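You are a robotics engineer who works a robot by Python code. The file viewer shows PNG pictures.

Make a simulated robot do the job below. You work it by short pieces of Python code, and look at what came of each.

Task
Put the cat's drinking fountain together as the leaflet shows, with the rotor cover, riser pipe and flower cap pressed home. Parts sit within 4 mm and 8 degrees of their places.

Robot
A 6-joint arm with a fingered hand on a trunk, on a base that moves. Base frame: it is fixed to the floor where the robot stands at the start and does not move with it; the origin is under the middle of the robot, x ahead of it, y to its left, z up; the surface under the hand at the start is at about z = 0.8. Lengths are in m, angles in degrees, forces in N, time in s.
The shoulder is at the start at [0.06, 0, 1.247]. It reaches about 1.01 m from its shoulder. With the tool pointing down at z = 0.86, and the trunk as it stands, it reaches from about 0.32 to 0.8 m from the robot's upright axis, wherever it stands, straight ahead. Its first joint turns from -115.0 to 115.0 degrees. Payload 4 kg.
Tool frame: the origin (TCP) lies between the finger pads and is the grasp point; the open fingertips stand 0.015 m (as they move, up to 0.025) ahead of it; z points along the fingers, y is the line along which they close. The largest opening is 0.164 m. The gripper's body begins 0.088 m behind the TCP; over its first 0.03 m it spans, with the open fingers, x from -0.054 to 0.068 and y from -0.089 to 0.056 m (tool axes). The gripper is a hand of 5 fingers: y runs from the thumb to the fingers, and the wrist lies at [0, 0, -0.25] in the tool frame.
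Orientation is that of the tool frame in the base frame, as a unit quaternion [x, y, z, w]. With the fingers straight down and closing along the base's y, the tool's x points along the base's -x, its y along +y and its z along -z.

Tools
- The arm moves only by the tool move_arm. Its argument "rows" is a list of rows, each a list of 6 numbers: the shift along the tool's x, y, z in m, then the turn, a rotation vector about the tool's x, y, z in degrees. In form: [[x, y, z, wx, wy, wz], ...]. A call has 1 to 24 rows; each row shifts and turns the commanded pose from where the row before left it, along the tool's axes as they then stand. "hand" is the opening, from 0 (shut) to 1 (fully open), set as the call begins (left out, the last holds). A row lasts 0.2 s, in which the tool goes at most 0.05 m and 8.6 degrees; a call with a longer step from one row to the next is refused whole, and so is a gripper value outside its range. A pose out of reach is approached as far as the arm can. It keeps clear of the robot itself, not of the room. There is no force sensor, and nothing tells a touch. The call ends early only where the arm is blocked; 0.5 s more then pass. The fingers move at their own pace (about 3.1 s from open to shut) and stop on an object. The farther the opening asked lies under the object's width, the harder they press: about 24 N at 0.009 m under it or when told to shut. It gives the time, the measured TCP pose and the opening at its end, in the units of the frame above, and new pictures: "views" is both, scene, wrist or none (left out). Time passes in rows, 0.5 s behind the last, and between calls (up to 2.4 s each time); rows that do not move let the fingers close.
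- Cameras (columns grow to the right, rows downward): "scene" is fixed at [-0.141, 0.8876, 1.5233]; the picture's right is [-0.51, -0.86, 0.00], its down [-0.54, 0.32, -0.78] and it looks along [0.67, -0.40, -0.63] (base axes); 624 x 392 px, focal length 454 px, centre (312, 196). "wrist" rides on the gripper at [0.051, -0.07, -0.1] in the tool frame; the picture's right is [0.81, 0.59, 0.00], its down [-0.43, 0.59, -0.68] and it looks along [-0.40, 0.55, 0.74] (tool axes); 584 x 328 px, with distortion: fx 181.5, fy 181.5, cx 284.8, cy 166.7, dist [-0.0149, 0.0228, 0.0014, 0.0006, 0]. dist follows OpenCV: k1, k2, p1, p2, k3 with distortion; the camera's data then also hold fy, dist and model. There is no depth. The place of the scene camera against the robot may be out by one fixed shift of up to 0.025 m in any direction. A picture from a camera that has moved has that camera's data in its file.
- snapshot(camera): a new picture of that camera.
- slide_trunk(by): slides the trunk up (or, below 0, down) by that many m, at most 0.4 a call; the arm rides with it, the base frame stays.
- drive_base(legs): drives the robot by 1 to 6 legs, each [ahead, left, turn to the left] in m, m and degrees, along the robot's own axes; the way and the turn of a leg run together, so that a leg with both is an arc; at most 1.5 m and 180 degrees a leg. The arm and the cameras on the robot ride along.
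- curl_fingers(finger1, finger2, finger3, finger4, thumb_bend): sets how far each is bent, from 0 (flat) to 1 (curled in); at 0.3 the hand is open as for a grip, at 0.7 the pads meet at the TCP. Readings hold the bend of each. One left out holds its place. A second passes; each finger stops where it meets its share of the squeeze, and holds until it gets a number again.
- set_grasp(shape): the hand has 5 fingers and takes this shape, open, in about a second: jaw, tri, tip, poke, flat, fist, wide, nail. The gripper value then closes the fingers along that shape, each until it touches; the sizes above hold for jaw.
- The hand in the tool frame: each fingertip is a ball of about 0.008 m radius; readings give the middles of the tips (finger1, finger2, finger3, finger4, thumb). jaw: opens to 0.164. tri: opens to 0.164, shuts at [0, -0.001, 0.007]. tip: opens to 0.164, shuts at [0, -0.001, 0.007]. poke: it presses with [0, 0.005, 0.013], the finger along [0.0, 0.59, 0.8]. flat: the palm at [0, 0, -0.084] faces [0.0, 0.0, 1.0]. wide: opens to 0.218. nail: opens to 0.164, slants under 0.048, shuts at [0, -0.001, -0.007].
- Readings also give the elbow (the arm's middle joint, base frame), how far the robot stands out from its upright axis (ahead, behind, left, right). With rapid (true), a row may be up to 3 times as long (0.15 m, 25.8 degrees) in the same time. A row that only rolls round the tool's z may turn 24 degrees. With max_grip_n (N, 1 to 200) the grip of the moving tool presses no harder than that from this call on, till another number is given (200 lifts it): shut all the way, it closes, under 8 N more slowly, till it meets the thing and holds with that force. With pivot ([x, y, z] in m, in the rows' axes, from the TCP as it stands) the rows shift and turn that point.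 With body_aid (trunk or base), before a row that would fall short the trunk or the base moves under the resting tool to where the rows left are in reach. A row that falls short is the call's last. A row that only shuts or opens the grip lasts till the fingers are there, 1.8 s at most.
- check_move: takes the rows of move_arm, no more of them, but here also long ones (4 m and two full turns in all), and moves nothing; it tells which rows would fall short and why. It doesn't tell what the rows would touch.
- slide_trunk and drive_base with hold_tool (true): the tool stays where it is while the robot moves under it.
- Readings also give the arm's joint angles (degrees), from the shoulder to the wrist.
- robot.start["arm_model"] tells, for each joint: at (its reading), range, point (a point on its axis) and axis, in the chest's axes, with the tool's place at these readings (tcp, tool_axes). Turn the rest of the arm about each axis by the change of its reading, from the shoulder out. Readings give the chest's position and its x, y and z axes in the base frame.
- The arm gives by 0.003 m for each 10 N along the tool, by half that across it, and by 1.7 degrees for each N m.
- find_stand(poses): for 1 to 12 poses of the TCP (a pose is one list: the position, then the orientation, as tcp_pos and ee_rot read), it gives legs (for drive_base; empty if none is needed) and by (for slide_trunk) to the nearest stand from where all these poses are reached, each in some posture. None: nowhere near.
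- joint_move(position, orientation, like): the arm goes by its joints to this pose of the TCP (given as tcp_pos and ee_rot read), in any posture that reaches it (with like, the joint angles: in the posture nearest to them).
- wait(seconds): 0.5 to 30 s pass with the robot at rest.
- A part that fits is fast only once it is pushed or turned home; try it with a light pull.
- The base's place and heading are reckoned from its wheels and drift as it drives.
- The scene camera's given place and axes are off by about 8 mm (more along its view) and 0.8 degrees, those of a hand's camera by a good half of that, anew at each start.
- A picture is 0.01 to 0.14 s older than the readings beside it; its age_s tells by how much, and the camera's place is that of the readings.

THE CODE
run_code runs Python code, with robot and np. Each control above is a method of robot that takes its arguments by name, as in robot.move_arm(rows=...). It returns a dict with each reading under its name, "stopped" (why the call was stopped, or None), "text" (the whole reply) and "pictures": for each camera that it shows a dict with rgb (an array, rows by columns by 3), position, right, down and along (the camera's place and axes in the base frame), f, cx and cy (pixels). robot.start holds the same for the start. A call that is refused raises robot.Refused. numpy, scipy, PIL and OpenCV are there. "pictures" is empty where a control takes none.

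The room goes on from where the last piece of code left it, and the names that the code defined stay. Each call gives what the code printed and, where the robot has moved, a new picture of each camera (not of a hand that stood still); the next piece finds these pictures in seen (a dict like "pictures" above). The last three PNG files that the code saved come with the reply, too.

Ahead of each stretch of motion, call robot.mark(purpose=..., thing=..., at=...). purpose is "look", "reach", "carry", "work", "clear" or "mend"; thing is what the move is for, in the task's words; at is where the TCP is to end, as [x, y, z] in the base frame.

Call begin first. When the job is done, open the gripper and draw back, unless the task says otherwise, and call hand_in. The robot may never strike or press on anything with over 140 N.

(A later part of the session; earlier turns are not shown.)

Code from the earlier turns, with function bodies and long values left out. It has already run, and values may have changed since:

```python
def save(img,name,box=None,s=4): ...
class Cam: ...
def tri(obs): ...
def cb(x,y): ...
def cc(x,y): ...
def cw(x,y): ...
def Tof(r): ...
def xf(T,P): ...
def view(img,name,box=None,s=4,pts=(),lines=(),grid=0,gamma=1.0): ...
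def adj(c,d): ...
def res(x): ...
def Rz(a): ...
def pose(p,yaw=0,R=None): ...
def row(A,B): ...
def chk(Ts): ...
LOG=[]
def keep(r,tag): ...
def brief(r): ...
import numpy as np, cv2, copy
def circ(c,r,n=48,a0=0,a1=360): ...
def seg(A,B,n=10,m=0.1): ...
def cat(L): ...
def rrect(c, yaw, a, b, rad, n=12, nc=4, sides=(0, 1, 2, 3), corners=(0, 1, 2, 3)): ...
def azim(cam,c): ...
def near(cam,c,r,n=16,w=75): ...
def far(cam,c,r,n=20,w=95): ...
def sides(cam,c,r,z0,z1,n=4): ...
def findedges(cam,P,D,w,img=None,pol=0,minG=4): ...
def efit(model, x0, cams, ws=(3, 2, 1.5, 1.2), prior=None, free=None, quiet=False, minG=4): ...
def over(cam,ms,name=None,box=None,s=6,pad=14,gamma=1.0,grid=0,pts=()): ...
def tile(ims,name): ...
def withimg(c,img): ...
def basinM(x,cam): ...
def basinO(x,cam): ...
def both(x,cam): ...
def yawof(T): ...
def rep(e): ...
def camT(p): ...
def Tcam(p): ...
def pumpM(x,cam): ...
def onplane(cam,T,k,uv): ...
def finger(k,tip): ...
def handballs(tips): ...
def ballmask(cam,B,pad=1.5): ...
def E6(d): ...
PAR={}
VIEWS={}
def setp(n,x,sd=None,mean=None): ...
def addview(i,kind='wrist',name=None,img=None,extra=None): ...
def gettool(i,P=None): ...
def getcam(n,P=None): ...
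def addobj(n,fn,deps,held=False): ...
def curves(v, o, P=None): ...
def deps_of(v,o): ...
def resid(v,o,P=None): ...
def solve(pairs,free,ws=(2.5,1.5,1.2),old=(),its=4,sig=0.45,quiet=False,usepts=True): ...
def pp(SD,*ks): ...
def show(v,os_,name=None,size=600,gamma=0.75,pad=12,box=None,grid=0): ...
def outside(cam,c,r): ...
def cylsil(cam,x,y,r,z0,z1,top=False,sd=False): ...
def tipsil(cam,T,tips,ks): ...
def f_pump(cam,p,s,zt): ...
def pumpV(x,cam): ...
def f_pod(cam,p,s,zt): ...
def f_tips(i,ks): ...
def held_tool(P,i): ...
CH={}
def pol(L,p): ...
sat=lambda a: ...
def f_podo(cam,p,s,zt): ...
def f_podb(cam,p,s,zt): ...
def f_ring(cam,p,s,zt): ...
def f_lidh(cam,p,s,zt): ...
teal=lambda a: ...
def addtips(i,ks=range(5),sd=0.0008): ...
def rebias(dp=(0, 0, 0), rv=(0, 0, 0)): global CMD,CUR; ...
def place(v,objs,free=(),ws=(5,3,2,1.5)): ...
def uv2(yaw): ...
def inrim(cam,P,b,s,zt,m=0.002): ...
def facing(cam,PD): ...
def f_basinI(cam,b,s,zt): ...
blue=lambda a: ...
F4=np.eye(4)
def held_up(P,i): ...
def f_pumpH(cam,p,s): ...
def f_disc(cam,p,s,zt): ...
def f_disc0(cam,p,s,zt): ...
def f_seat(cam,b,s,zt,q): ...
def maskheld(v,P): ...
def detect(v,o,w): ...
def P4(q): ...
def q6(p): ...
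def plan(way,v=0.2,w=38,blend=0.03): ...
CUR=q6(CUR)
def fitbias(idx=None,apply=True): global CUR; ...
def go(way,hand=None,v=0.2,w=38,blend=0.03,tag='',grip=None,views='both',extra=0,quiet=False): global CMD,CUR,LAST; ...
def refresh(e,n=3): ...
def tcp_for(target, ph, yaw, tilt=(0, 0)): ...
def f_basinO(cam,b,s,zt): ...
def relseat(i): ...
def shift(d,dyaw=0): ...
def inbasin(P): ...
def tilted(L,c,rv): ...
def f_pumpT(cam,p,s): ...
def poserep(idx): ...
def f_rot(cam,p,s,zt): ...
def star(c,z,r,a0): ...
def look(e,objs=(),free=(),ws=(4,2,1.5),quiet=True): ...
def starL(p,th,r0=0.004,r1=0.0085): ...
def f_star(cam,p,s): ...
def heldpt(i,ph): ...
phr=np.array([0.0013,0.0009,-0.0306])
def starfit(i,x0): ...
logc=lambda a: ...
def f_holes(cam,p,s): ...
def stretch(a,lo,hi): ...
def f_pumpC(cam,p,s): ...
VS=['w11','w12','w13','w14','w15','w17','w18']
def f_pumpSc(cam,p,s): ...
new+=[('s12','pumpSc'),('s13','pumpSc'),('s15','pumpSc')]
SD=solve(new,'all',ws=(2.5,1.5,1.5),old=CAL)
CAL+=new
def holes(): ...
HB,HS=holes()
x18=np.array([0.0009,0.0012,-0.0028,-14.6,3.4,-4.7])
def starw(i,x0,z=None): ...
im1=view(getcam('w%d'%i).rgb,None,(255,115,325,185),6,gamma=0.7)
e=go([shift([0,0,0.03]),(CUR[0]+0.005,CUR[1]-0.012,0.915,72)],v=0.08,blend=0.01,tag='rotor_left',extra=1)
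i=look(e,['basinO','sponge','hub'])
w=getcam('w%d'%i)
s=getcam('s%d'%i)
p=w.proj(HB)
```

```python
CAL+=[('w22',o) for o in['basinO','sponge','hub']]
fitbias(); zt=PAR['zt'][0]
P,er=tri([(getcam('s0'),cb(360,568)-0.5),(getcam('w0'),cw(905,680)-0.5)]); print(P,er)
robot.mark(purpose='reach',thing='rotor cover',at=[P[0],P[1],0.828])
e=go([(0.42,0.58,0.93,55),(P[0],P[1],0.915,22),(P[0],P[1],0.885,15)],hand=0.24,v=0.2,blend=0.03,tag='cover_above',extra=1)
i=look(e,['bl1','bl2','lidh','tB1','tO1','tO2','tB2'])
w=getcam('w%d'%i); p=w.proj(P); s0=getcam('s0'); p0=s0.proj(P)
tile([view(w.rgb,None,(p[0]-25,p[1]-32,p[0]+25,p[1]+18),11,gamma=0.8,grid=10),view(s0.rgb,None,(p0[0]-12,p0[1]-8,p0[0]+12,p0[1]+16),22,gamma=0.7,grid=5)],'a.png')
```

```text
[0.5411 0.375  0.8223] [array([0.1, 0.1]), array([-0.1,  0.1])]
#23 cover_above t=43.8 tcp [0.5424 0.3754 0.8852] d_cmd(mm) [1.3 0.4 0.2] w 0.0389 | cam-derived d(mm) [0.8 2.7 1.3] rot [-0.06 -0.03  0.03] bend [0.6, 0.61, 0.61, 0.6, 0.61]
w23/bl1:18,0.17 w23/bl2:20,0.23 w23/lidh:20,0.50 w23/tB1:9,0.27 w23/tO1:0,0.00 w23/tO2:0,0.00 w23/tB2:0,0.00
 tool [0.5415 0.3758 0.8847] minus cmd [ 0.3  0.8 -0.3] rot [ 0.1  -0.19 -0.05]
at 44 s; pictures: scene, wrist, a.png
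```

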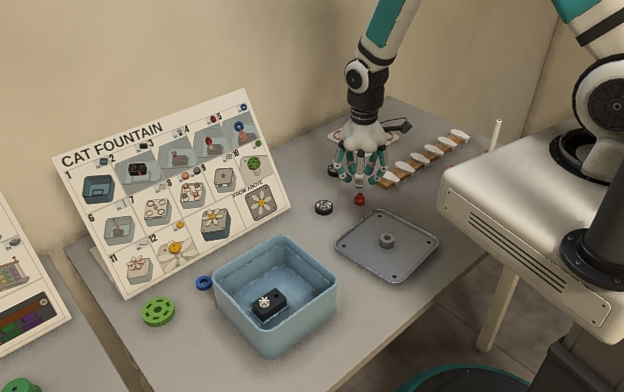

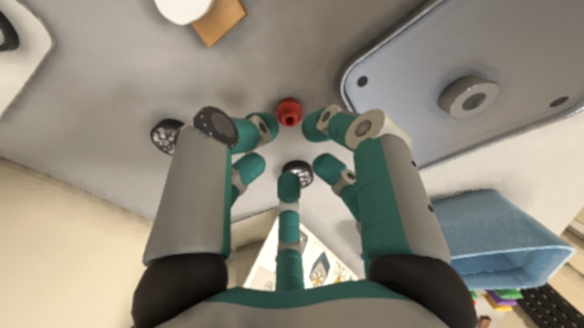

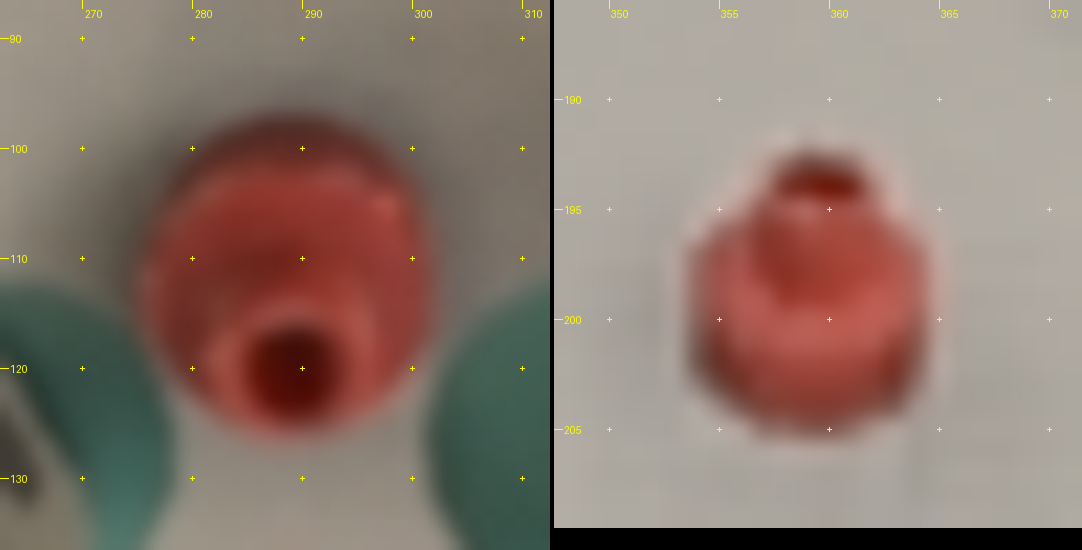

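```python
def f_cover(cam,p,s,zt):
    x,y=p[:2]; z=zt[0]
    L=[near(cam,(x,y,z),s[0],20,80)+(1,),sides(cam,(x,y),s[0],z,z+s[1],3)+(0,)]
    a=azim(cam,(x,y)); L.append(cat([circ((x,y,z+s[1]),s[0],8,a+85,a+140),circ((x,y,z+s[1]),s[0],8,a-140,a-85)])+(1,))
    if cam.kind=='scene': L.append(far(cam,(x,y,z+s[3]),s[2],10,90)+(1,))
    return L
def f_bore(cam,p,s,zt): return [circ((p[0],p[1],zt[0]+s[3]),s[4],20)+(-1,)]
def f_shoulder(cam,p,s,zt): return [near(cam,(p[0],p[1],zt[0]+s[1]),s[0],14,65)+(1,)]
setp('cover',P[:2]); setp('coverS',[0.0135,0.012,0.007,0.023,0.0043],[0.002,0.003,0.001,0.003,0.001])
addobj('cover',f_cover,['cover','coverS','zt']); addobj('bore',f_bore,['cover','coverS','zt']); addobj('shoulder',f_shoulder,['cover','coverS','zt'])
CH['cover']=lambda a:100*np.log((a[...,0]+10)/(a[...,1]+10)); CH['bore']=CH['shoulder']=lambda a:a[...,0]
def f_lidhub(cam,p,s,zt,h):
    z=zt[0]+h[1]; return [circ((p[0],p[1],z),h[0],28)+(0,),circ((p[0],p[1],z),h[2],18)+(-1,),near(cam,(p[0],p[1],zt[0]+s[1]),h[0],12,70)+(-1,)]
setp('lidHubS',[0.015,0.023,0.007],[0.002,0.003,0.002]); addobj('lidhub',f_lidhub,['lid','lidS','zt','lidHubS'])
new=[('w23','cover'),('w23','bore'),('w23','shoulder'),('s0','cover'),('s0','shoulder'),('w1','cover'),('s0','lidhub'),('w23','lidhub'),('w23','lidh'),('w23','bl1'),('w23','bl2')]
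SD=solve(new,['cover','coverS','lidHubS','lid','lidS'],ws=(3,2,1.5))
SD=solve(new,'all',ws=(1.5,),old=CAL); CAL+=new; pp(SD,'HE','zt','cover','coverS','lid','lidS','lidHubS','p23'); poserep([23])
tile([show('w23',['cover','bore','shoulder'],size=400,pad=5),show('s0',['cover','shoulder'],size=400,pad=4),show('w23',['lidhub','lidh'],size=700,box=(335,0,584,170))],'a.png')
```

```text
w23/cover:41,0.15 w23/bore:20,0.18 w23/shoulder:14,0.41 s0/cover:52,0.20 s0/shoulder:14,0.08 w1/cover:42,0.44 s0/lidhub:58,0.12 w23/lidhub:53,0.24 w23/lidh:20,0.08 w23/bl1:18,0.17 w23/bl2:20,0.23
w23/cover:41,0.15 w23/bore:20,0.18 w23/shoulder:14,0.41 s0/cover:52,0.20 s0/shoulder:14,0.08 w1/cover:42,0.44 s0/lidhub:58,0.15 w23/lidhub:53,0.24 w23/lidh:20,0.10 w23/bl1:18,0.16 w23/bl2:20,0.12
  HE [-0.0036  0.0002  0.0013  0.0049  0.0009 -0.0077] sd(e-3) [0.2 0.3 0.4 0.9 1.  1. ]
  zt [0.801] sd(e-3) [0.4]
  cover [0.5409 0.3758] sd(e-3) [0.4 0.4]
  coverS [0.0131 0.0089 0.0049 0.0229 0.0043] sd(e-3) [0.1 0.3 0.5 0.4 0.1]
  lid [ 0.3846  0.4141 17.205 ] sd(e-3) [  0.3   0.3 102.2]
  lidS [0.0933 0.0054 0.0045] sd(e-3) [0.2 0.3 0.1]
  lidHubS [0.0155 0.0251 0.0077] sd(e-3) [0.1 0.3 0.1]
  p23 [ 0.0002  0.0001  0.0006 -0.0005 -0.0019  0.0002] sd(e-3) [0.3 0.4 0.3 1.7 1.4 1.3]
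23 [-0.3 -1.7 -1.4] [ 0.06 -0.1  -0.01] | [-0.7  0.7 -0.3] [ 0.12 -0.23  0.07] | [ 0.5  1.1 -0.1] [-0.01 -0.13  0.02]
at 44 s; pictures: a.png
```

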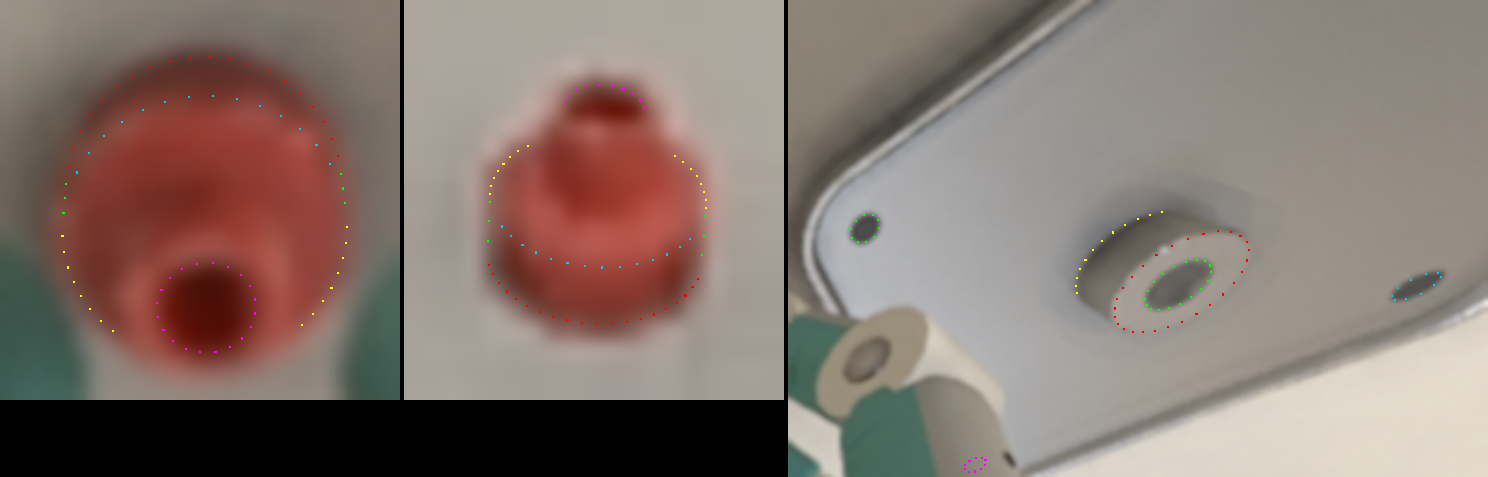

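```python
c=PAR['cover']; zt=PAR['zt'][0]
e=go([(c[0]-0.0004,c[1]-0.0008,0.846,11)],v=0.1,tag='cover_near',extra=1)
i=look(e,['bl1','bl2','lidh','lidhub','bore'])
w=getcam('w%d'%i); p=w.proj([*c,zt+0.012])
lum=lambda a:np.repeat((a@[0.299,0.587,0.114])[...,None],3,-1)
box=(p[0]-28,p[1]-28,p[0]+28,p[1]+28)
L=[circ((*c,zt),0.0135,40)[0],circ((*c,zt+0.012),0.0135,40)[0],circ((*c,zt+0.012),0.0065,40)[0],circ((*c,zt+0.023),0.0065,40)[0],circ((*c,zt+0.023),0.0043,40)[0]]
tile([view(w.rgb,None,box,9,gamma=0.8),view(stretch(lum(w.rgb),10,120),None,box,9),view(w.rgb,None,box,9,gamma=0.8,lines=[w.proj(l) for l in L])],'a.png')
```

```text
#24 cover_near t=44.7 tcp [0.5431 0.3755 0.8455] d_cmd(mm) [ 2.6  0.5 -0.5] w 0.0389 | cam-derived d(mm) [ 2.4 -0.3 -0.4] rot [-0.16  0.03  0.34] bend [0.6, 0.61, 0.61, 0.6, 0.61]
w24/bl1:18,0.23 w24/bl2:19,0.27 w24/lidh:10,0.22 w24/lidhub:47,0.28 w24/bore:19,0.13
 tool [0.5421 0.3749 0.8452] minus cmd [ 1.6 -0.1 -0.8] rot [-0.04  0.    0.35]
at 45 s; pictures: scene, wrist, a.png
```

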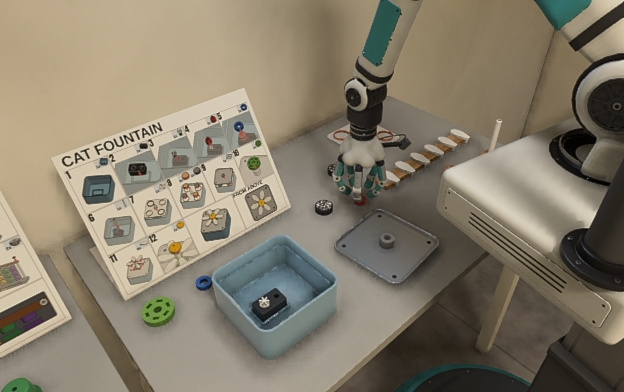

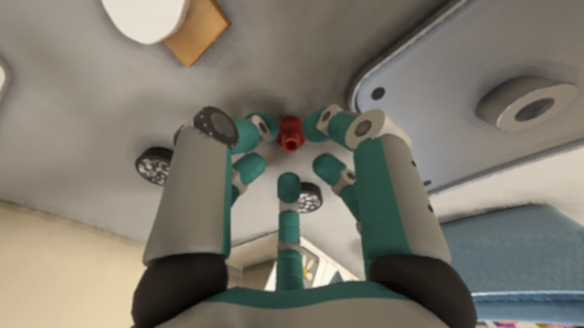

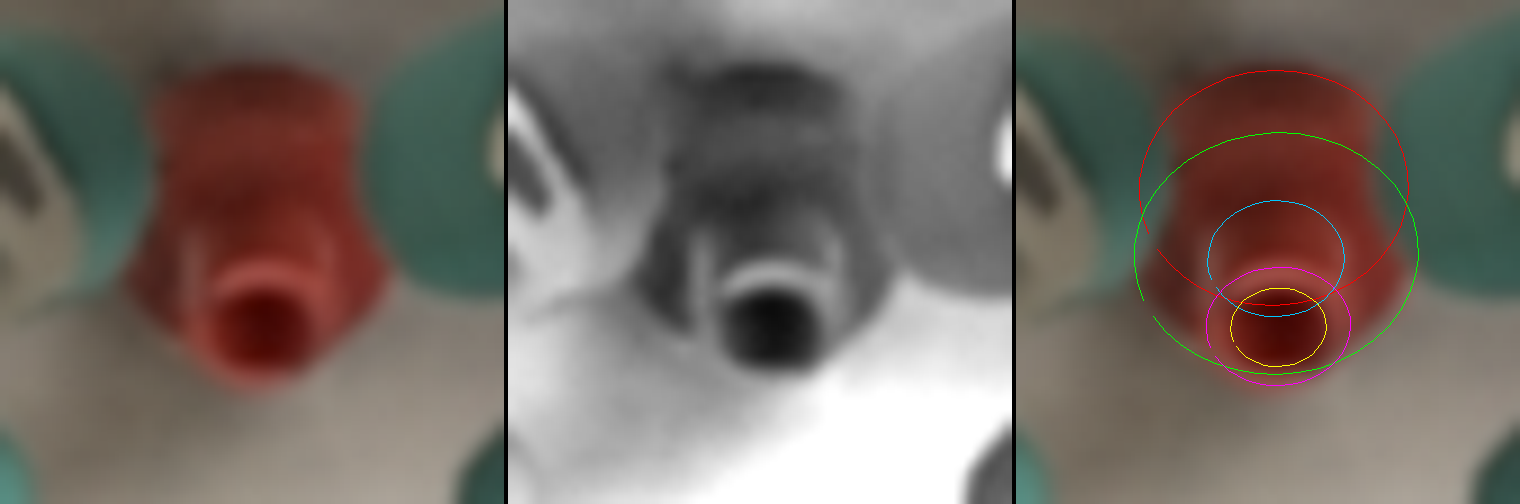

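```python
new=[('w24',o) for o in['bl1','bl2','lidh','lidhub','bore']]
SD=solve(new,'all',ws=(1.5,),old=CAL,quiet=True); CAL+=new; pp(SD,'cover','coverS','zt','HE')
c=PAR['cover']; T=gettool(24); print(T[:3,3])
def goto_rel(i,target):  # command shift that takes the tool seen in view i to target
    return np.asarray(target)-gettool(i)[:3,3]
d=goto_rel(24,[c[0],c[1],0.8272])
e=go([shift(d*[1,1,0.4]),shift(d)],hand=0.16,v=0.04,blend=0.003,tag='cover_down',extra=1)
i=look(e,['bl1','bl2','lidh','lidhub','bore']); print((gettool(i)[:2,3]-c)*1e3)
e=go([],hand=0,grip=12,tag='cover_grip',extra=2); i2=look(e,['bl1','bl2','lidh','lidhub']); print(np.array(e['r']['fingertips']))
tile([show('w%d'%k,['bore'],size=500,box=(255,120,325,190),gamma=0.8) for k in(i,i2)],'a.png')
```

```text
cover [0.541  0.3758] sd(e-3) [0.4 0.4]
  coverS [0.0131 0.009  0.0048 0.0233 0.0043] sd(e-3) [0.1 0.3 0.5 0.3 0.1]
  zt [0.8009] sd(e-3) [0.4]
  HE [-0.0035  0.0002  0.0012  0.0048  0.0008 -0.0076] sd(e-3) [0.2 0.3 0.4 0.8 1.  0.9]
[0.5423 0.375  0.8454]
#25 cover_down t=45.8 tcp [0.5382 0.376  0.8269] d_cmd(mm) [-1.   0.1 -0.9] w 0.0261 | cam-derived d(mm) [1.3 2.4 0.2] rot [-0.21  0.13  0.36] bend [0.64, 0.64, 0.64, 0.63, 0.64]
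w25/bl1:27,0.38 w25/bl2:16,0.32 w25/lidh:16,0.17 w25/lidhub:35,0.12 w25/bore:18,0.13
 tool [0.5396 0.376  0.8275] minus cmd [ 0.4  0.1 -0.3] rot [-0.09  0.03  0.39]
[-1.4183  0.1649]
#26 cover_grip t=47.2 tcp [0.5403 0.3764 0.8283] d_cmd(mm) [1.1 0.5 0.5] w 0.0109 | cam-derived d(mm) [3.1 1.  2.7] rot [-0.13  0.06 -0.11] bend [0.67, 0.67, 0.67, 0.67, 0.68]
w26/bl1:34,0.30 w26/bl2:17,0.22 w26/lidh:20,0.07 w26/lidhub:33,0.15
 tool [0.5409 0.3764 0.8293] minus cmd [1.7 0.6 1.5] rot [-0.06 -0.05 -0.03]
[[ 0.013  -0.0041  0.0069]
 [ 0.0087  0.0113  0.0073]
 [-0.0086  0.0126  0.0063]
 [-0.0139 -0.0052  0.0066]
 [ 0.0002 -0.0127  0.0062]]
at 47 s; pictures: scene, wrist, a.png
```

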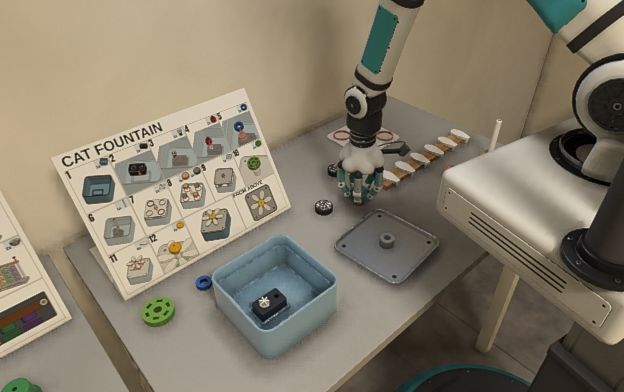

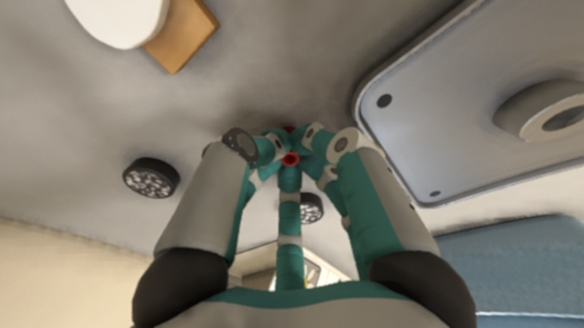

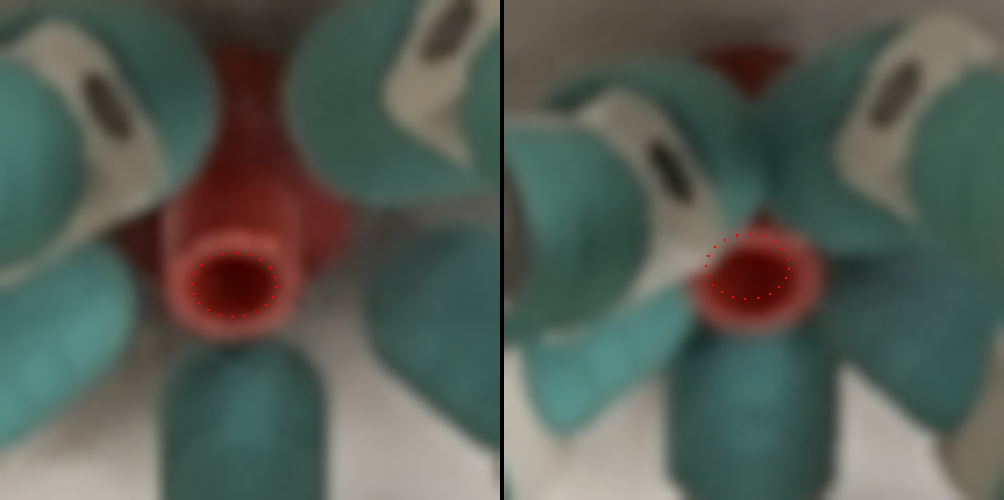

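```python
LOG[26]['contact']=True
HB,HS=holes()
robot.mark(purpose='carry',thing='rotor cover',at=[HB[0],HB[1],0.861])
e=go([(CUR[0],CUR[1],0.90,11),(0.42,0.56,0.935,11),(HB[0],HB[1],0.935,11),(HB[0],HB[1],0.888,11)],v=0.2,blend=0.025,tag='cover_over',extra=1)
i=look(e,['basinO','sponge','hub','pumpC']); print(np.array(e['r']['fingertips']))
def f_coverH(cam,p,s):
    # p: bottom middle (x,y,z), tilt; in the hand's upright frame
    return tilted([circ((p[0],p[1],p[2]+s[3]),s[4],20)+(-1,),near(cam,p[:3],0.0135,24,60)+(-1,)],p[:3],p[3:5])
setp('coverH',[0,0,-0.0283,0,0],[0.002,0.002,0.0005,3,3]); addobj('coverH',f_coverH,['coverH','coverS'],held_up); CH['coverH']=lambda a:a[...,0]
def nomask(n):
    V=VIEWS[n]
    if V['cam'].mask is not None: V['mask0']=V['cam'].mask
    V['cam'].mask=None
def remask(n): VIEWS[n]['cam'].mask=VIEWS[n]['mask0']
def f_boreH(cam,p,s): return [circ(p[:3],s[4],20)+(-1,)]
setp('boreH',[0,0,-0.005],[0.002,0.002,0.002]); addobj('boreH',f_boreH,['boreH','coverS'],held_up); CH['boreH']=lambda a:a[...,0]
nomask('w%d'%i); nomask('s%d'%i); SD=solve([('w%d'%i,'boreH'),('s%d'%i,'boreH')],['boreH'],ws=(2.5,1.5)); pp(SD); remask('w%d'%i); remask('s%d'%i)
tile([show('w%d'%i,['coverH','pumpC'],size=700,box=(240,70,340,185),gamma=0.7),show('s%d'%i,['coverH','pumpC'],size=700,pad=15,gamma=0.7)],'a.png')
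```

```text
#27 cover_over t=50.4 tcp [0.3583 0.7192 0.8855] d_cmd(mm) [ 2.  -0.8 -2.5] w 0.0105 | cam-derived d(mm) [ 1.3 -0.1 -1.2] rot [-0.3   0.05 -0.2 ] bend [0.69, 0.68, 0.68, 0.68, 0.68]
w27/basinO:46,0.19 w27/sponge:0,0.00 w27/hub:6,0.75 w27/pumpC:37,0.41
 tool [0.3564 0.7189 0.8856] minus cmd [ 0.  -1.1 -2.4] rot [-0.22  0.08 -0.13]
[[ 0.0111 -0.0033  0.0063]
 [ 0.0081  0.0092  0.0062]
 [-0.0069  0.0101  0.0055]
 [-0.0121 -0.0043  0.0066]
 [ 0.     -0.0102  0.0057]]
w27/boreH:10,0.58 s27/boreH:10,0.18
  boreH [ 0.0013  0.0008 -0.0059] sd(e-3) [0.3 0.3 0.5]
at 50 s; pictures: scene, wrist, a.png
```

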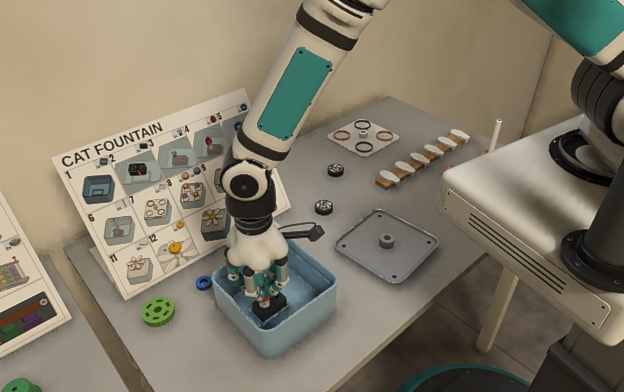

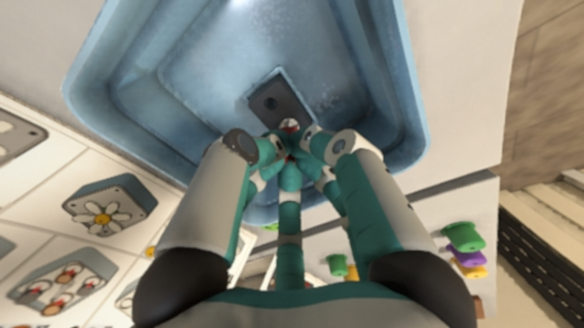

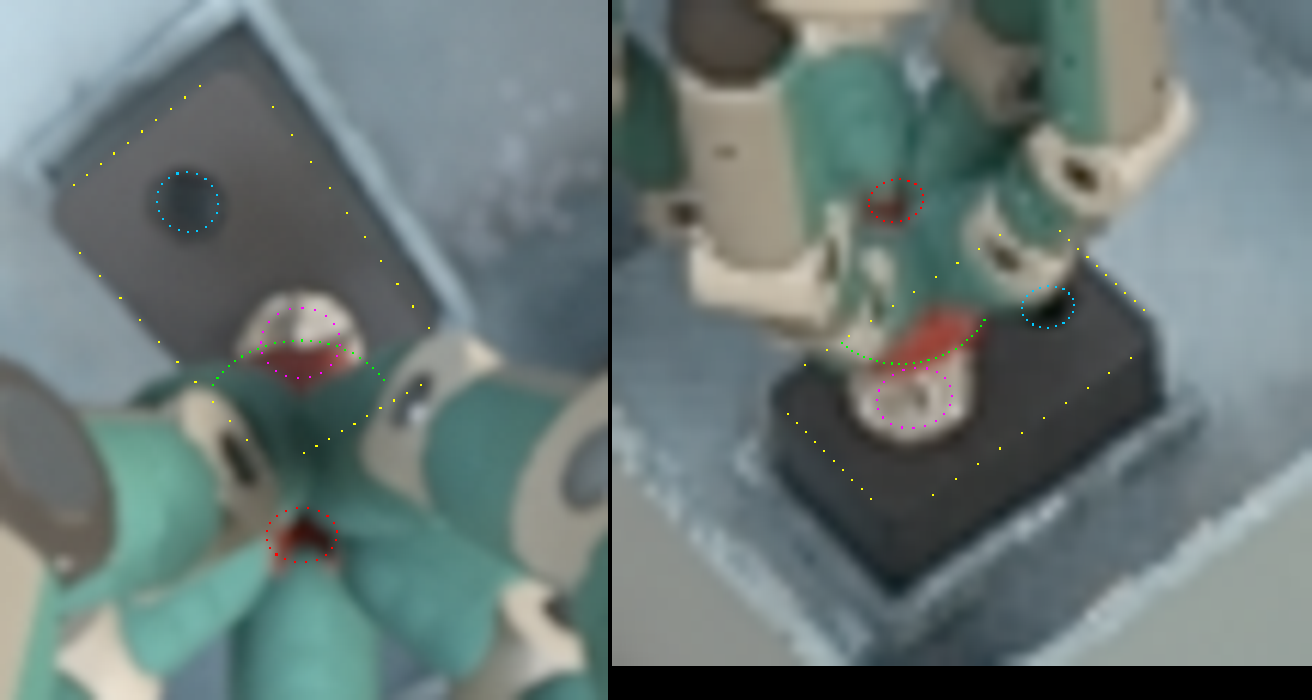

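```python
print(HB, gettool(27)[:3,3])
e=go([shift([0.0001,0.0002,-0.0222])],v=0.03,tag='cover_low',extra=0)
i=look(e,['basinO','pumpC']); print(np.array(e['r']['fingertips']))
tile([show('w%d'%i,['coverH','pumpC'],size=600,box=(240,85,340,185),gamma=0.7),show('s%d'%i,['coverH','pumpC'],size=600,pad=15,gamma=0.7)],'a.png')
```

```text
[0.3563 0.72   0.8323] [0.3564 0.7189 0.8856]
#28 cover_low t=52.0 tcp [0.3547 0.72   0.8657] d_cmd(mm) [-1.7 -0.2 -0.1] w 0.0106 | cam-derived d(mm) [0.7 0.1 0.8] rot [-0.18  0.02 -0.08] bend [0.69, 0.68, 0.68, 0.68, 0.67]
w28/basinO:48,0.20 w28/pumpC:41,0.36
 tool [0.3552 0.7193 0.8661] minus cmd [-1.2 -0.8  0.3] rot [-0.14 -0.02 -0.04]
[[ 0.0111 -0.0033  0.0063]
 [ 0.0081  0.0092  0.0062]
 [-0.0069  0.0105  0.006 ]
 [-0.0121 -0.0043  0.0066]
 [ 0.     -0.0102  0.0057]]
at 52 s; pictures: scene, wrist, a.png
```

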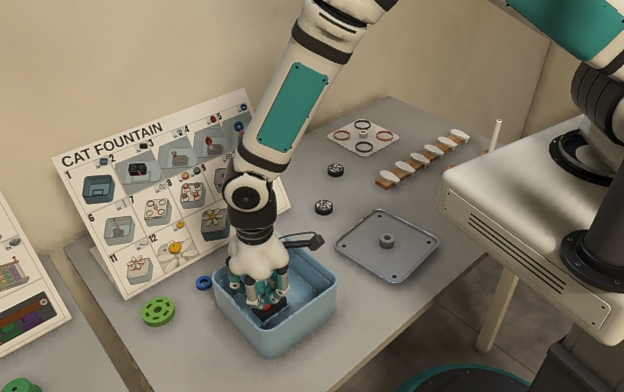

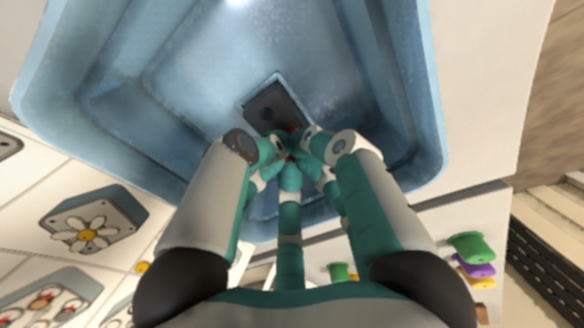

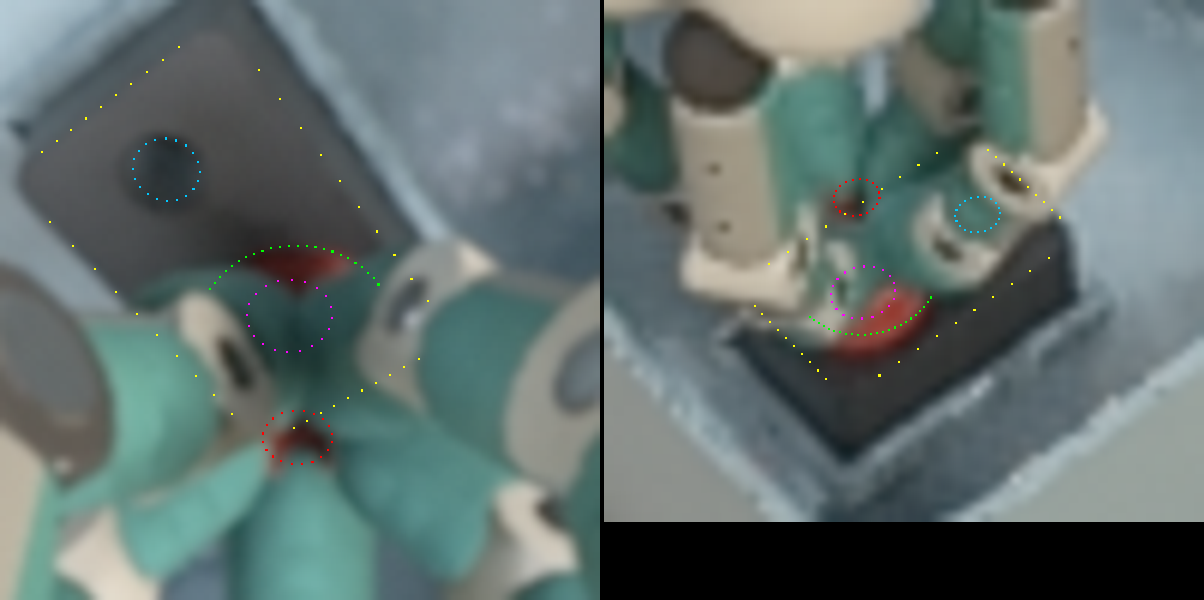

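```python
ims=[]
for n in('w26','w27','w28'):
    w=getcam(n); T=gettool(VIEWS[n]['log'])@F4
    ims.append(view(w.rgb,None,(268,115,312,170),10,gamma=0.7,lines=[w.proj(xf(T,circ((0,0,-0.0283),0.0135,60)[0])),w.proj(xf(T,circ((0,0,-0.005),0.0065,60)[0]))]))
tile(ims,'a.png'); ims=[]
for n in('s27','s28'):
    s=getcam(n); T=gettool(VIEWS[n]['log'])@F4; p=s.proj(xf(T,[0,0,-0.02])); box=(p[0]-14,p[1]-14,p[0]+14,p[1]+14)
    L=[s.proj(xf(T,circ((0,0,-0.0283),0.0135,60)[0])),s.proj(xf(T,circ((0,0,-0.005),0.0065,60)[0])),s.proj(circ(HB,0.0135,60)[0])]
    ims+=[view(s.rgb,None,box,14,gamma=0.7,lines=L),view(stretch(lum(s.rgb),0,160),None,box,14,lines=L)]
tile(ims,'b.png')
```

```text
at 52 s; pictures: a.png, b.png
```

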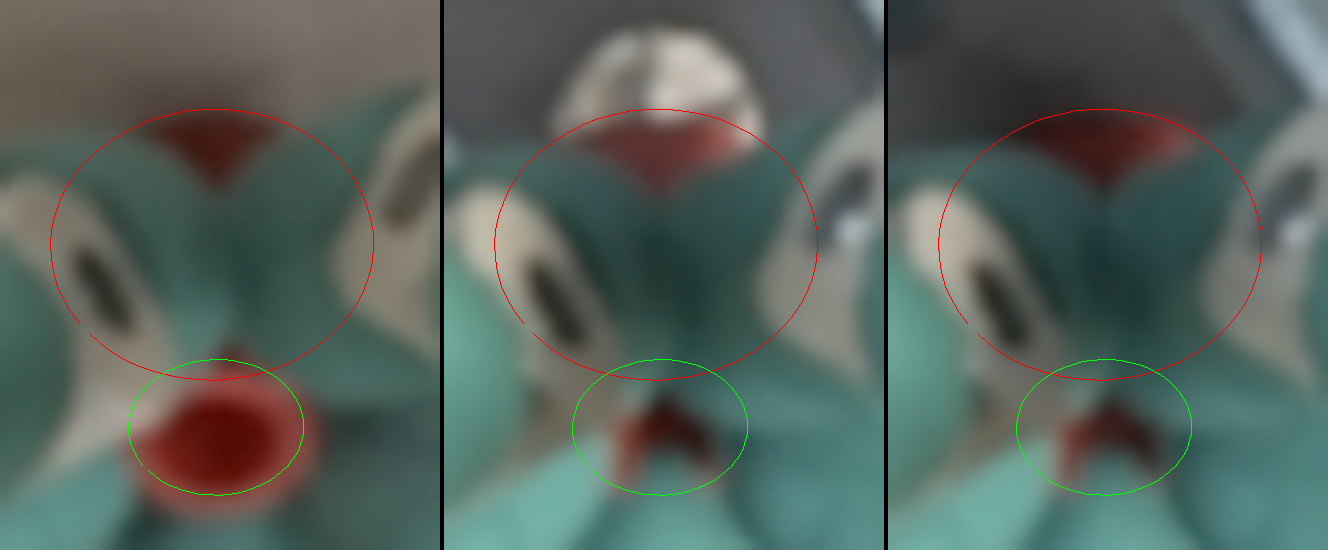

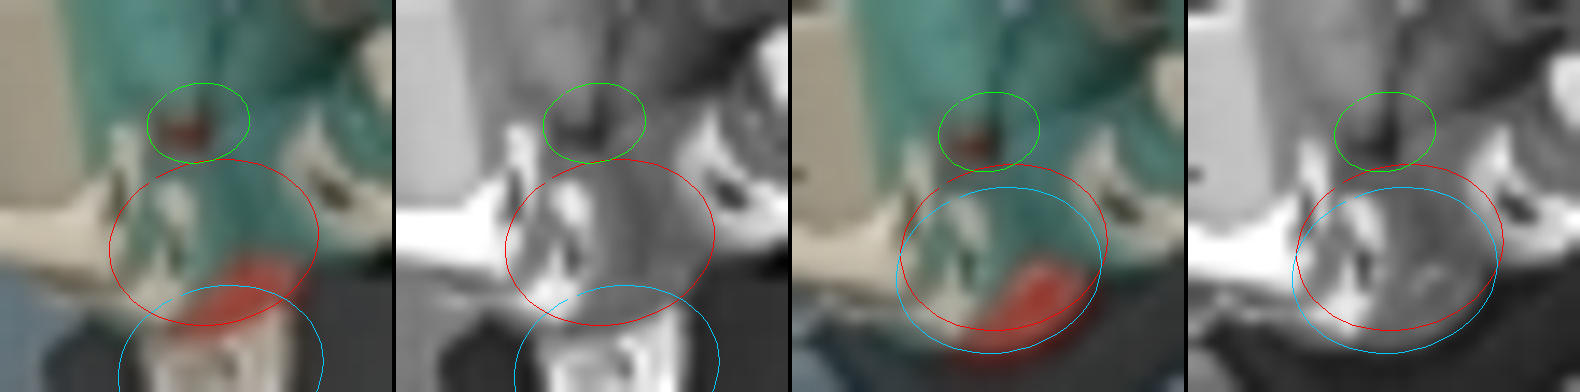

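```python
e=go([shift([0.001,0.0006,-0.002])],v=0.02,tag='cover_set',views='none')
e=go([],hand=0.15,tag='cover_ease',extra=1)
i=look(e,['basinO','pumpC']); print(np.array(e['r']['fingertips']))
def f_boreW(cam,p,s): return [circ(p[:3],s[4],20)+(-1,)]
setp('boreW',HB+[0,0,0.0233],[0.003,0.003,0.002]); addobj('boreW',f_boreW,['boreW','coverS']); CH['boreW']=lambda a:a[...,0]
def borefit(i,views=('w','s')):
    ns=[k+str(i) for k in views]
    for n in ns: nomask(n)
    SD=solve([(n,'boreW') for n in ns],['boreW'],ws=(4,2.5,1.5)); pp(SD); print(' bore minus well',((PAR['boreW']-HB)*1e3).round(1))
    for n in ns: remask(n)
borefit(i)
def cvlines(c): return [c.proj(circ(HB,0.0135,60)[0]),c.proj(circ(HB+[0,0,0.0233],0.0065,60)[0])]
w=getcam('w%d'%i); s=getcam('s%d'%i); p=s.proj(HB)
tile([view(w.rgb,None,(255,110,325,180),8,gamma=0.7,lines=cvlines(w)),view(s.rgb,None,(p[0]-20,p[1]-25,p[0]+20,p[1]+15),14,gamma=0.7,lines=cvlines(s))],'a.png')
```

```text
#29 cover_set t=52.4 tcp [0.3568 0.7202 0.8657] d_cmd(mm) [-0.6 -0.6  1.9] w 0.0106 bend [0.69, 0.68, 0.68, 0.68, 0.67]
#30 cover_ease t=53.7 tcp [0.3585 0.7199 0.8628] d_cmd(mm) [ 1.1 -0.9 -1. ] w 0.0260 | cam-derived d(mm) [0.9 1.2 0.8] rot [-0.15  0.14 -0.1 ] bend [0.64, 0.64, 0.64, 0.64, 0.64]
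w30/basinO:48,0.16 w30/pumpC:32,0.35
 tool [0.3569 0.7195 0.8642] minus cmd [-0.5 -1.3  0.4] rot [-0.1   0.07 -0.09]
[[ 0.0187 -0.0056  0.0061]
 [ 0.012   0.016   0.0057]
 [-0.0116  0.0157  0.0057]
 [-0.0191 -0.0062  0.0057]
 [ 0.0001 -0.0198  0.0056]]
w30/boreW:20,0.06 s30/boreW:20,0.17
  boreW [0.3569 0.7205 0.8589] sd(e-3) [0.2 0.2 0.3]
 bore minus well [ 0.6  0.5 26.6]
at 54 s; pictures: scene, wrist, a.png
```

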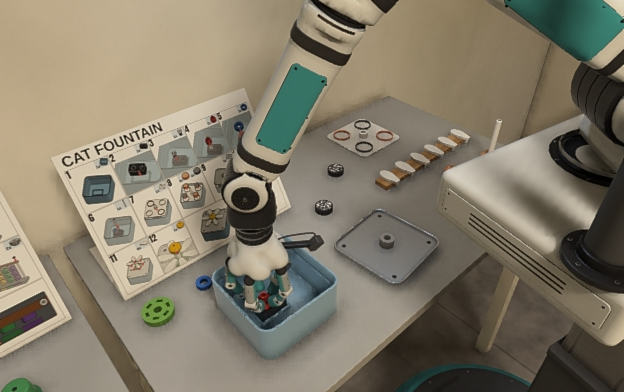

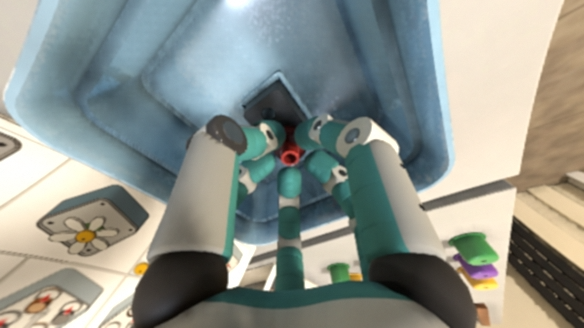

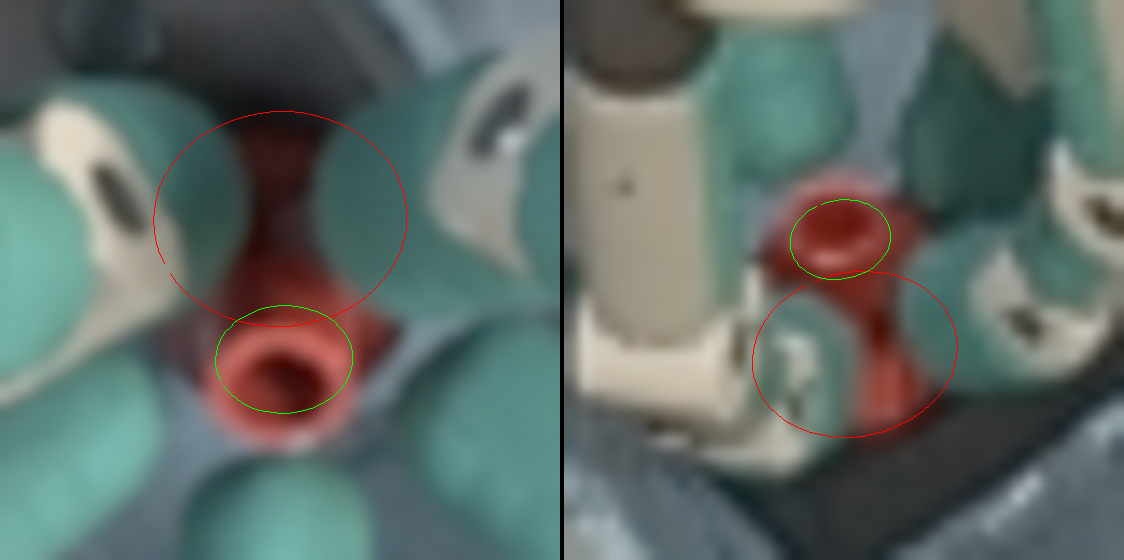

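```python
robot.mark(purpose='work',thing='rotor cover',at=[HB[0],HB[1],0.858])
e=go([shift([-0.0003,0.0006,-0.001])],hand=0.06,grip=6,v=0.02,tag='cover_regrip',extra=3,views='none'); e['contact']=True; print(np.array(e['r']['fingertips']))
e=go([shift([0,0,-0.007])],v=0.012,tag='cover_press',extra=1); e['contact']=True
i=look(e,['basinO','pumpC']); print(np.array(e['r']['fingertips']))
setp('boreW',HB+[0,0,0.025],[0.002,0.002,0.002]); borefit(i)
w=getcam('w%d'%i); s=getcam('s%d'%i); p=s.proj(HB)
tile([view(w.rgb,None,(255,110,325,180),8,gamma=0.7,lines=cvlines(w)),view(s.rgb,None,(p[0]-20,p[1]-25,p[0]+20,p[1]+15),14,gamma=0.7,lines=cvlines(s))],'a.png')
```

```text
#31 cover_regrip t=55.0 tcp [0.3574 0.7217 0.8613] d_cmd(mm) [ 0.3  0.3 -1.5] w 0.0165 bend [0.67, 0.67, 0.69, 0.67, 0.66]
[[ 0.0141 -0.0055  0.0058]
 [ 0.0097  0.0124  0.0064]
 [-0.0075  0.0109  0.004 ]
 [-0.0143 -0.0036  0.0062]
 [-0.0002 -0.0133  0.0046]]
#32 cover_press t=56.3 tcp [0.3574 0.7215 0.8605] d_cmd(mm) [0.3 0.1 4.7] w 0.0174 | cam-derived d(mm) [1.6 1.1 5.8] rot [-0.14  0.08 -0.18] bend [0.67, 0.67, 0.7, 0.67, 0.66]
w32/basinO:48,0.17 w32/pumpC:34,0.47
 tool [0.3564 0.7206 0.8621] minus cmd [-0.7 -0.8  6.3] rot [-0.11 -0.04 -0.1 ]
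[[ 0.0141 -0.0055  0.0058]
 [ 0.0085  0.0109  0.006 ]
 [-0.0075  0.0109  0.004 ]
 [-0.0135 -0.0047  0.0064]
 [-0.0002 -0.0133  0.0046]]
w32/boreW:20,0.07 s32/boreW:17,0.21
  boreW [0.3567 0.7205 0.859 ] sd(e-3) [0.2 0.3 0.3]
 bore minus well [ 0.4  0.5 26.6]
at 56 s; pictures: scene, wrist, a.png
```

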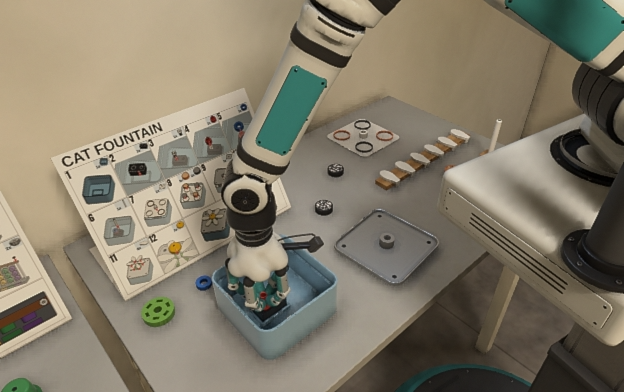

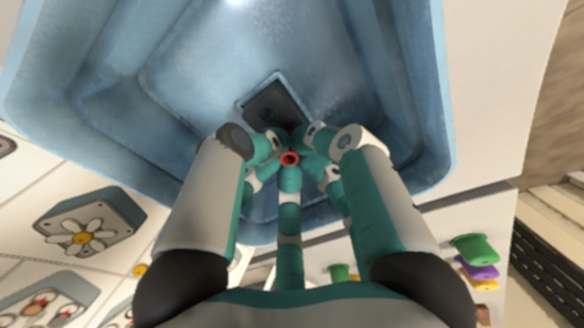

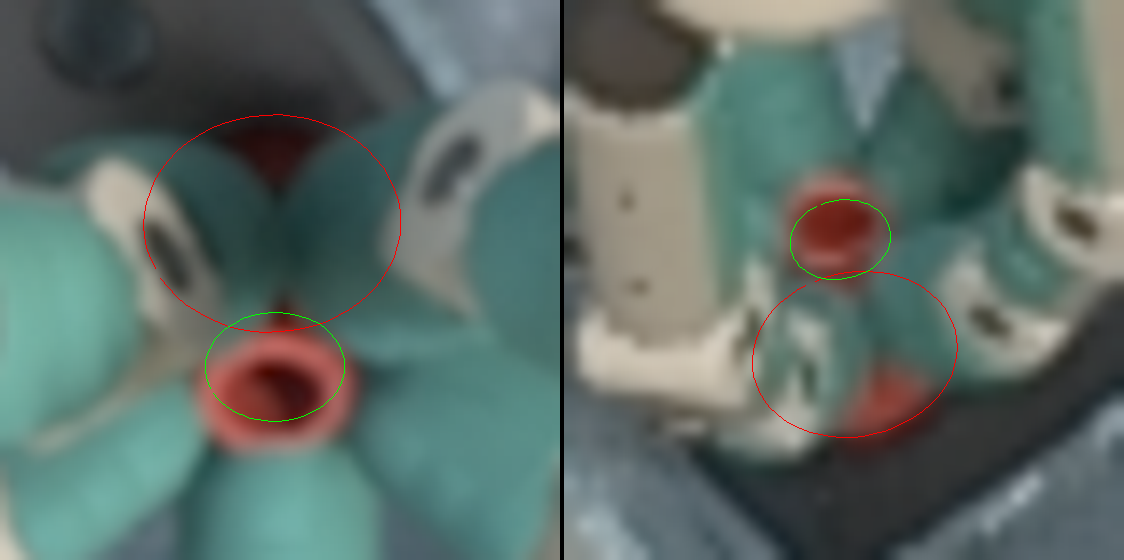

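```python
e=go([shift([0,0,-0.005])],v=0.008,tag='cover_press2',extra=1); e['contact']=True
i=look(e,['basinO','pumpC']); print(np.array(e['r']['fingertips']))
setp('boreW',HB+[0,0,0.025],[0.002,0.002,0.002]); borefit(i)
w=getcam('w%d'%i); s=getcam('s%d'%i); p=s.proj(HB)
tile([view(w.rgb,None,(255,110,325,180),7,gamma=0.6,lines=cvlines(w)),view(s.rgb,None,(p[0]-20,p[1]-25,p[0]+20,p[1]+15),12,gamma=0.7,lines=cvlines(s))],'a.png')
```

```text
#33 cover_press2 t=57.6 tcp [0.3573 0.722  0.8602] d_cmd(mm) [0.2 0.6 9.4] w 0.0179 | cam-derived d(mm) [ 1.  1. 11.] rot [-0.22 -0.07 -0.18] bend [0.67, 0.68, 0.7, 0.67, 0.66]
w33/basinO:47,0.19 w33/pumpC:37,0.51
 tool [0.3563 0.7208 0.8618] minus cmd [-0.8 -0.5 11. ] rot [-0.19 -0.18 -0.13]
[[ 0.0141 -0.0055  0.0058]
 [ 0.0085  0.0109  0.006 ]
 [-0.0068  0.0088  0.0043]
 [-0.0135 -0.0047  0.0064]
 [-0.0002 -0.0133  0.0046]]
w33/boreW:20,0.09 s33/boreW:16,0.21
  boreW [0.3568 0.7208 0.8586] sd(e-3) [0.2 0.2 0.3]
 bore minus well [ 0.5  0.8 26.3]
at 58 s; pictures: scene, wrist, a.png
```

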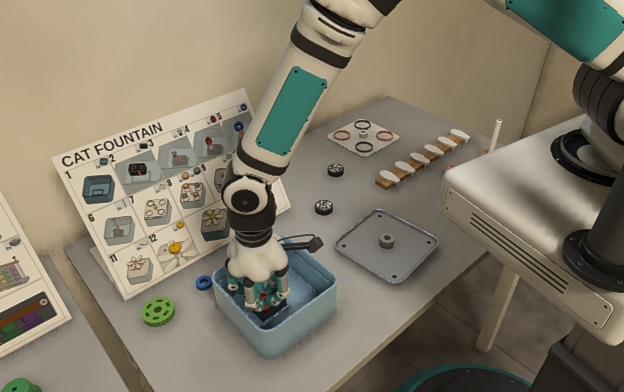

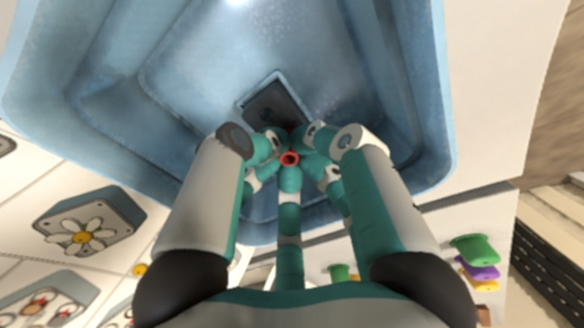

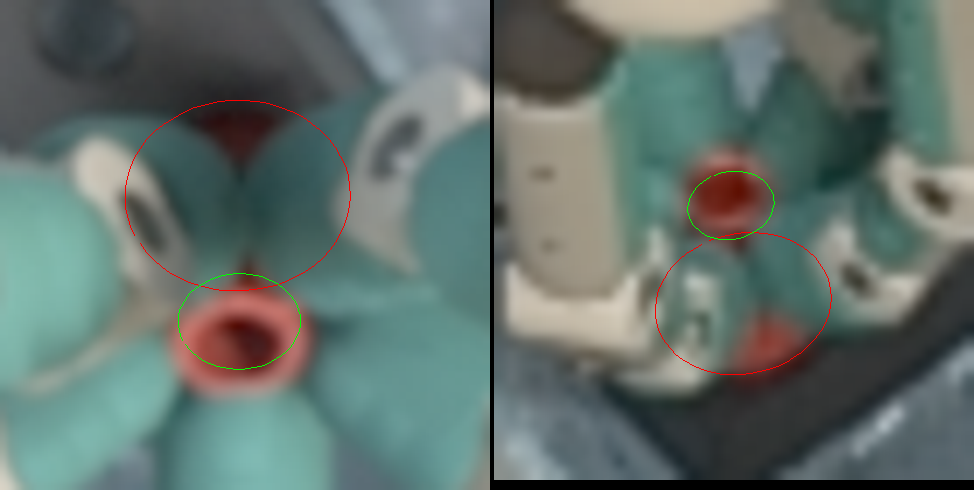

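```python
e=go([shift([0,0,0.0155])],v=0.015,tag='cover_pull',extra=1); e['contact']=True
i=look(e,['basinO']); print(np.array(e['r']['fingertips']))
setp('boreW',HB+[0,0,0.027],[0.002,0.002,0.003]); borefit(i)
setp('pumpX',PAR['pumpC'],[0.0003,0.0003,1e-8,0.005]); addobj('pumpX',f_pumpC,['pumpX','pumpCS']); CH['pumpX']=CH['pumpC']
for k in(30,32,33,i):
    SD=solve([('w%d'%k,'basinO')],['p%d'%k],quiet=True); PAR['pumpX']=PAR['pumpC'].copy()
    SD=solve([('w%d'%k,'pumpX')],['pumpX'],ws=(4,2,1.5)); print(k,((PAR['pumpX']-PAR['pumpC'])*1e3).round(1))
w=getcam('w%d'%i); s=getcam('s%d'%i); p=s.proj(HB)
tile([show('w%d'%i,['pumpC','boreW'],size=600,box=(235,70,335,180),gamma=0.6),view(getcam('s33').rgb,None,(p[0]-20,p[1]-25,p[0]+30,p[1]+25),9,gamma=0.6),view(s.rgb,None,(p[0]-20,p[1]-25,p[0]+30,p[1]+25),9,gamma=0.6)],'a.png')
```

```text
#34 cover_pull t=59.3 tcp [0.3579 0.7207 0.8666] d_cmd(mm) [ 0.8 -0.7  0.3] w 0.0172 | cam-derived d(mm) [ 1.1 -0.3  1.6] rot [-0.13  0.08 -0.18] bend [0.67, 0.67, 0.7, 0.67, 0.66]
w34/basinO:34,0.32
 tool [0.3563 0.7207 0.8671] minus cmd [-0.8 -0.7  0.8] rot [-0.11  0.   -0.13]
[[ 0.0141 -0.0055  0.0058]
 [ 0.0085  0.0109  0.006 ]
 [-0.007   0.0101  0.0045]
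 [-0.0135 -0.0047  0.0064]
 [-0.0002 -0.0133  0.0046]]
w34/boreW:7,0.35 s34/boreW:16,0.23
  boreW [0.3561 0.7247 0.8547] sd(e-3) [0.3 0.3 0.4]
 bore minus well [-0.3  4.8 22.4]
w30/pumpX:31,0.34
30 [-0.1  0.4  0.  -0.1]
w32/pumpX:39,0.37
32 [-0.3  0.   0.   1.7]
w33/pumpX:38,0.34
33 [ 0.1 -0.   0.   1.4]
w34/pumpX:36,0.27
34 [ 0.1 -0.2  0.   6. ]
at 59 s; pictures: scene, wrist, a.png
```

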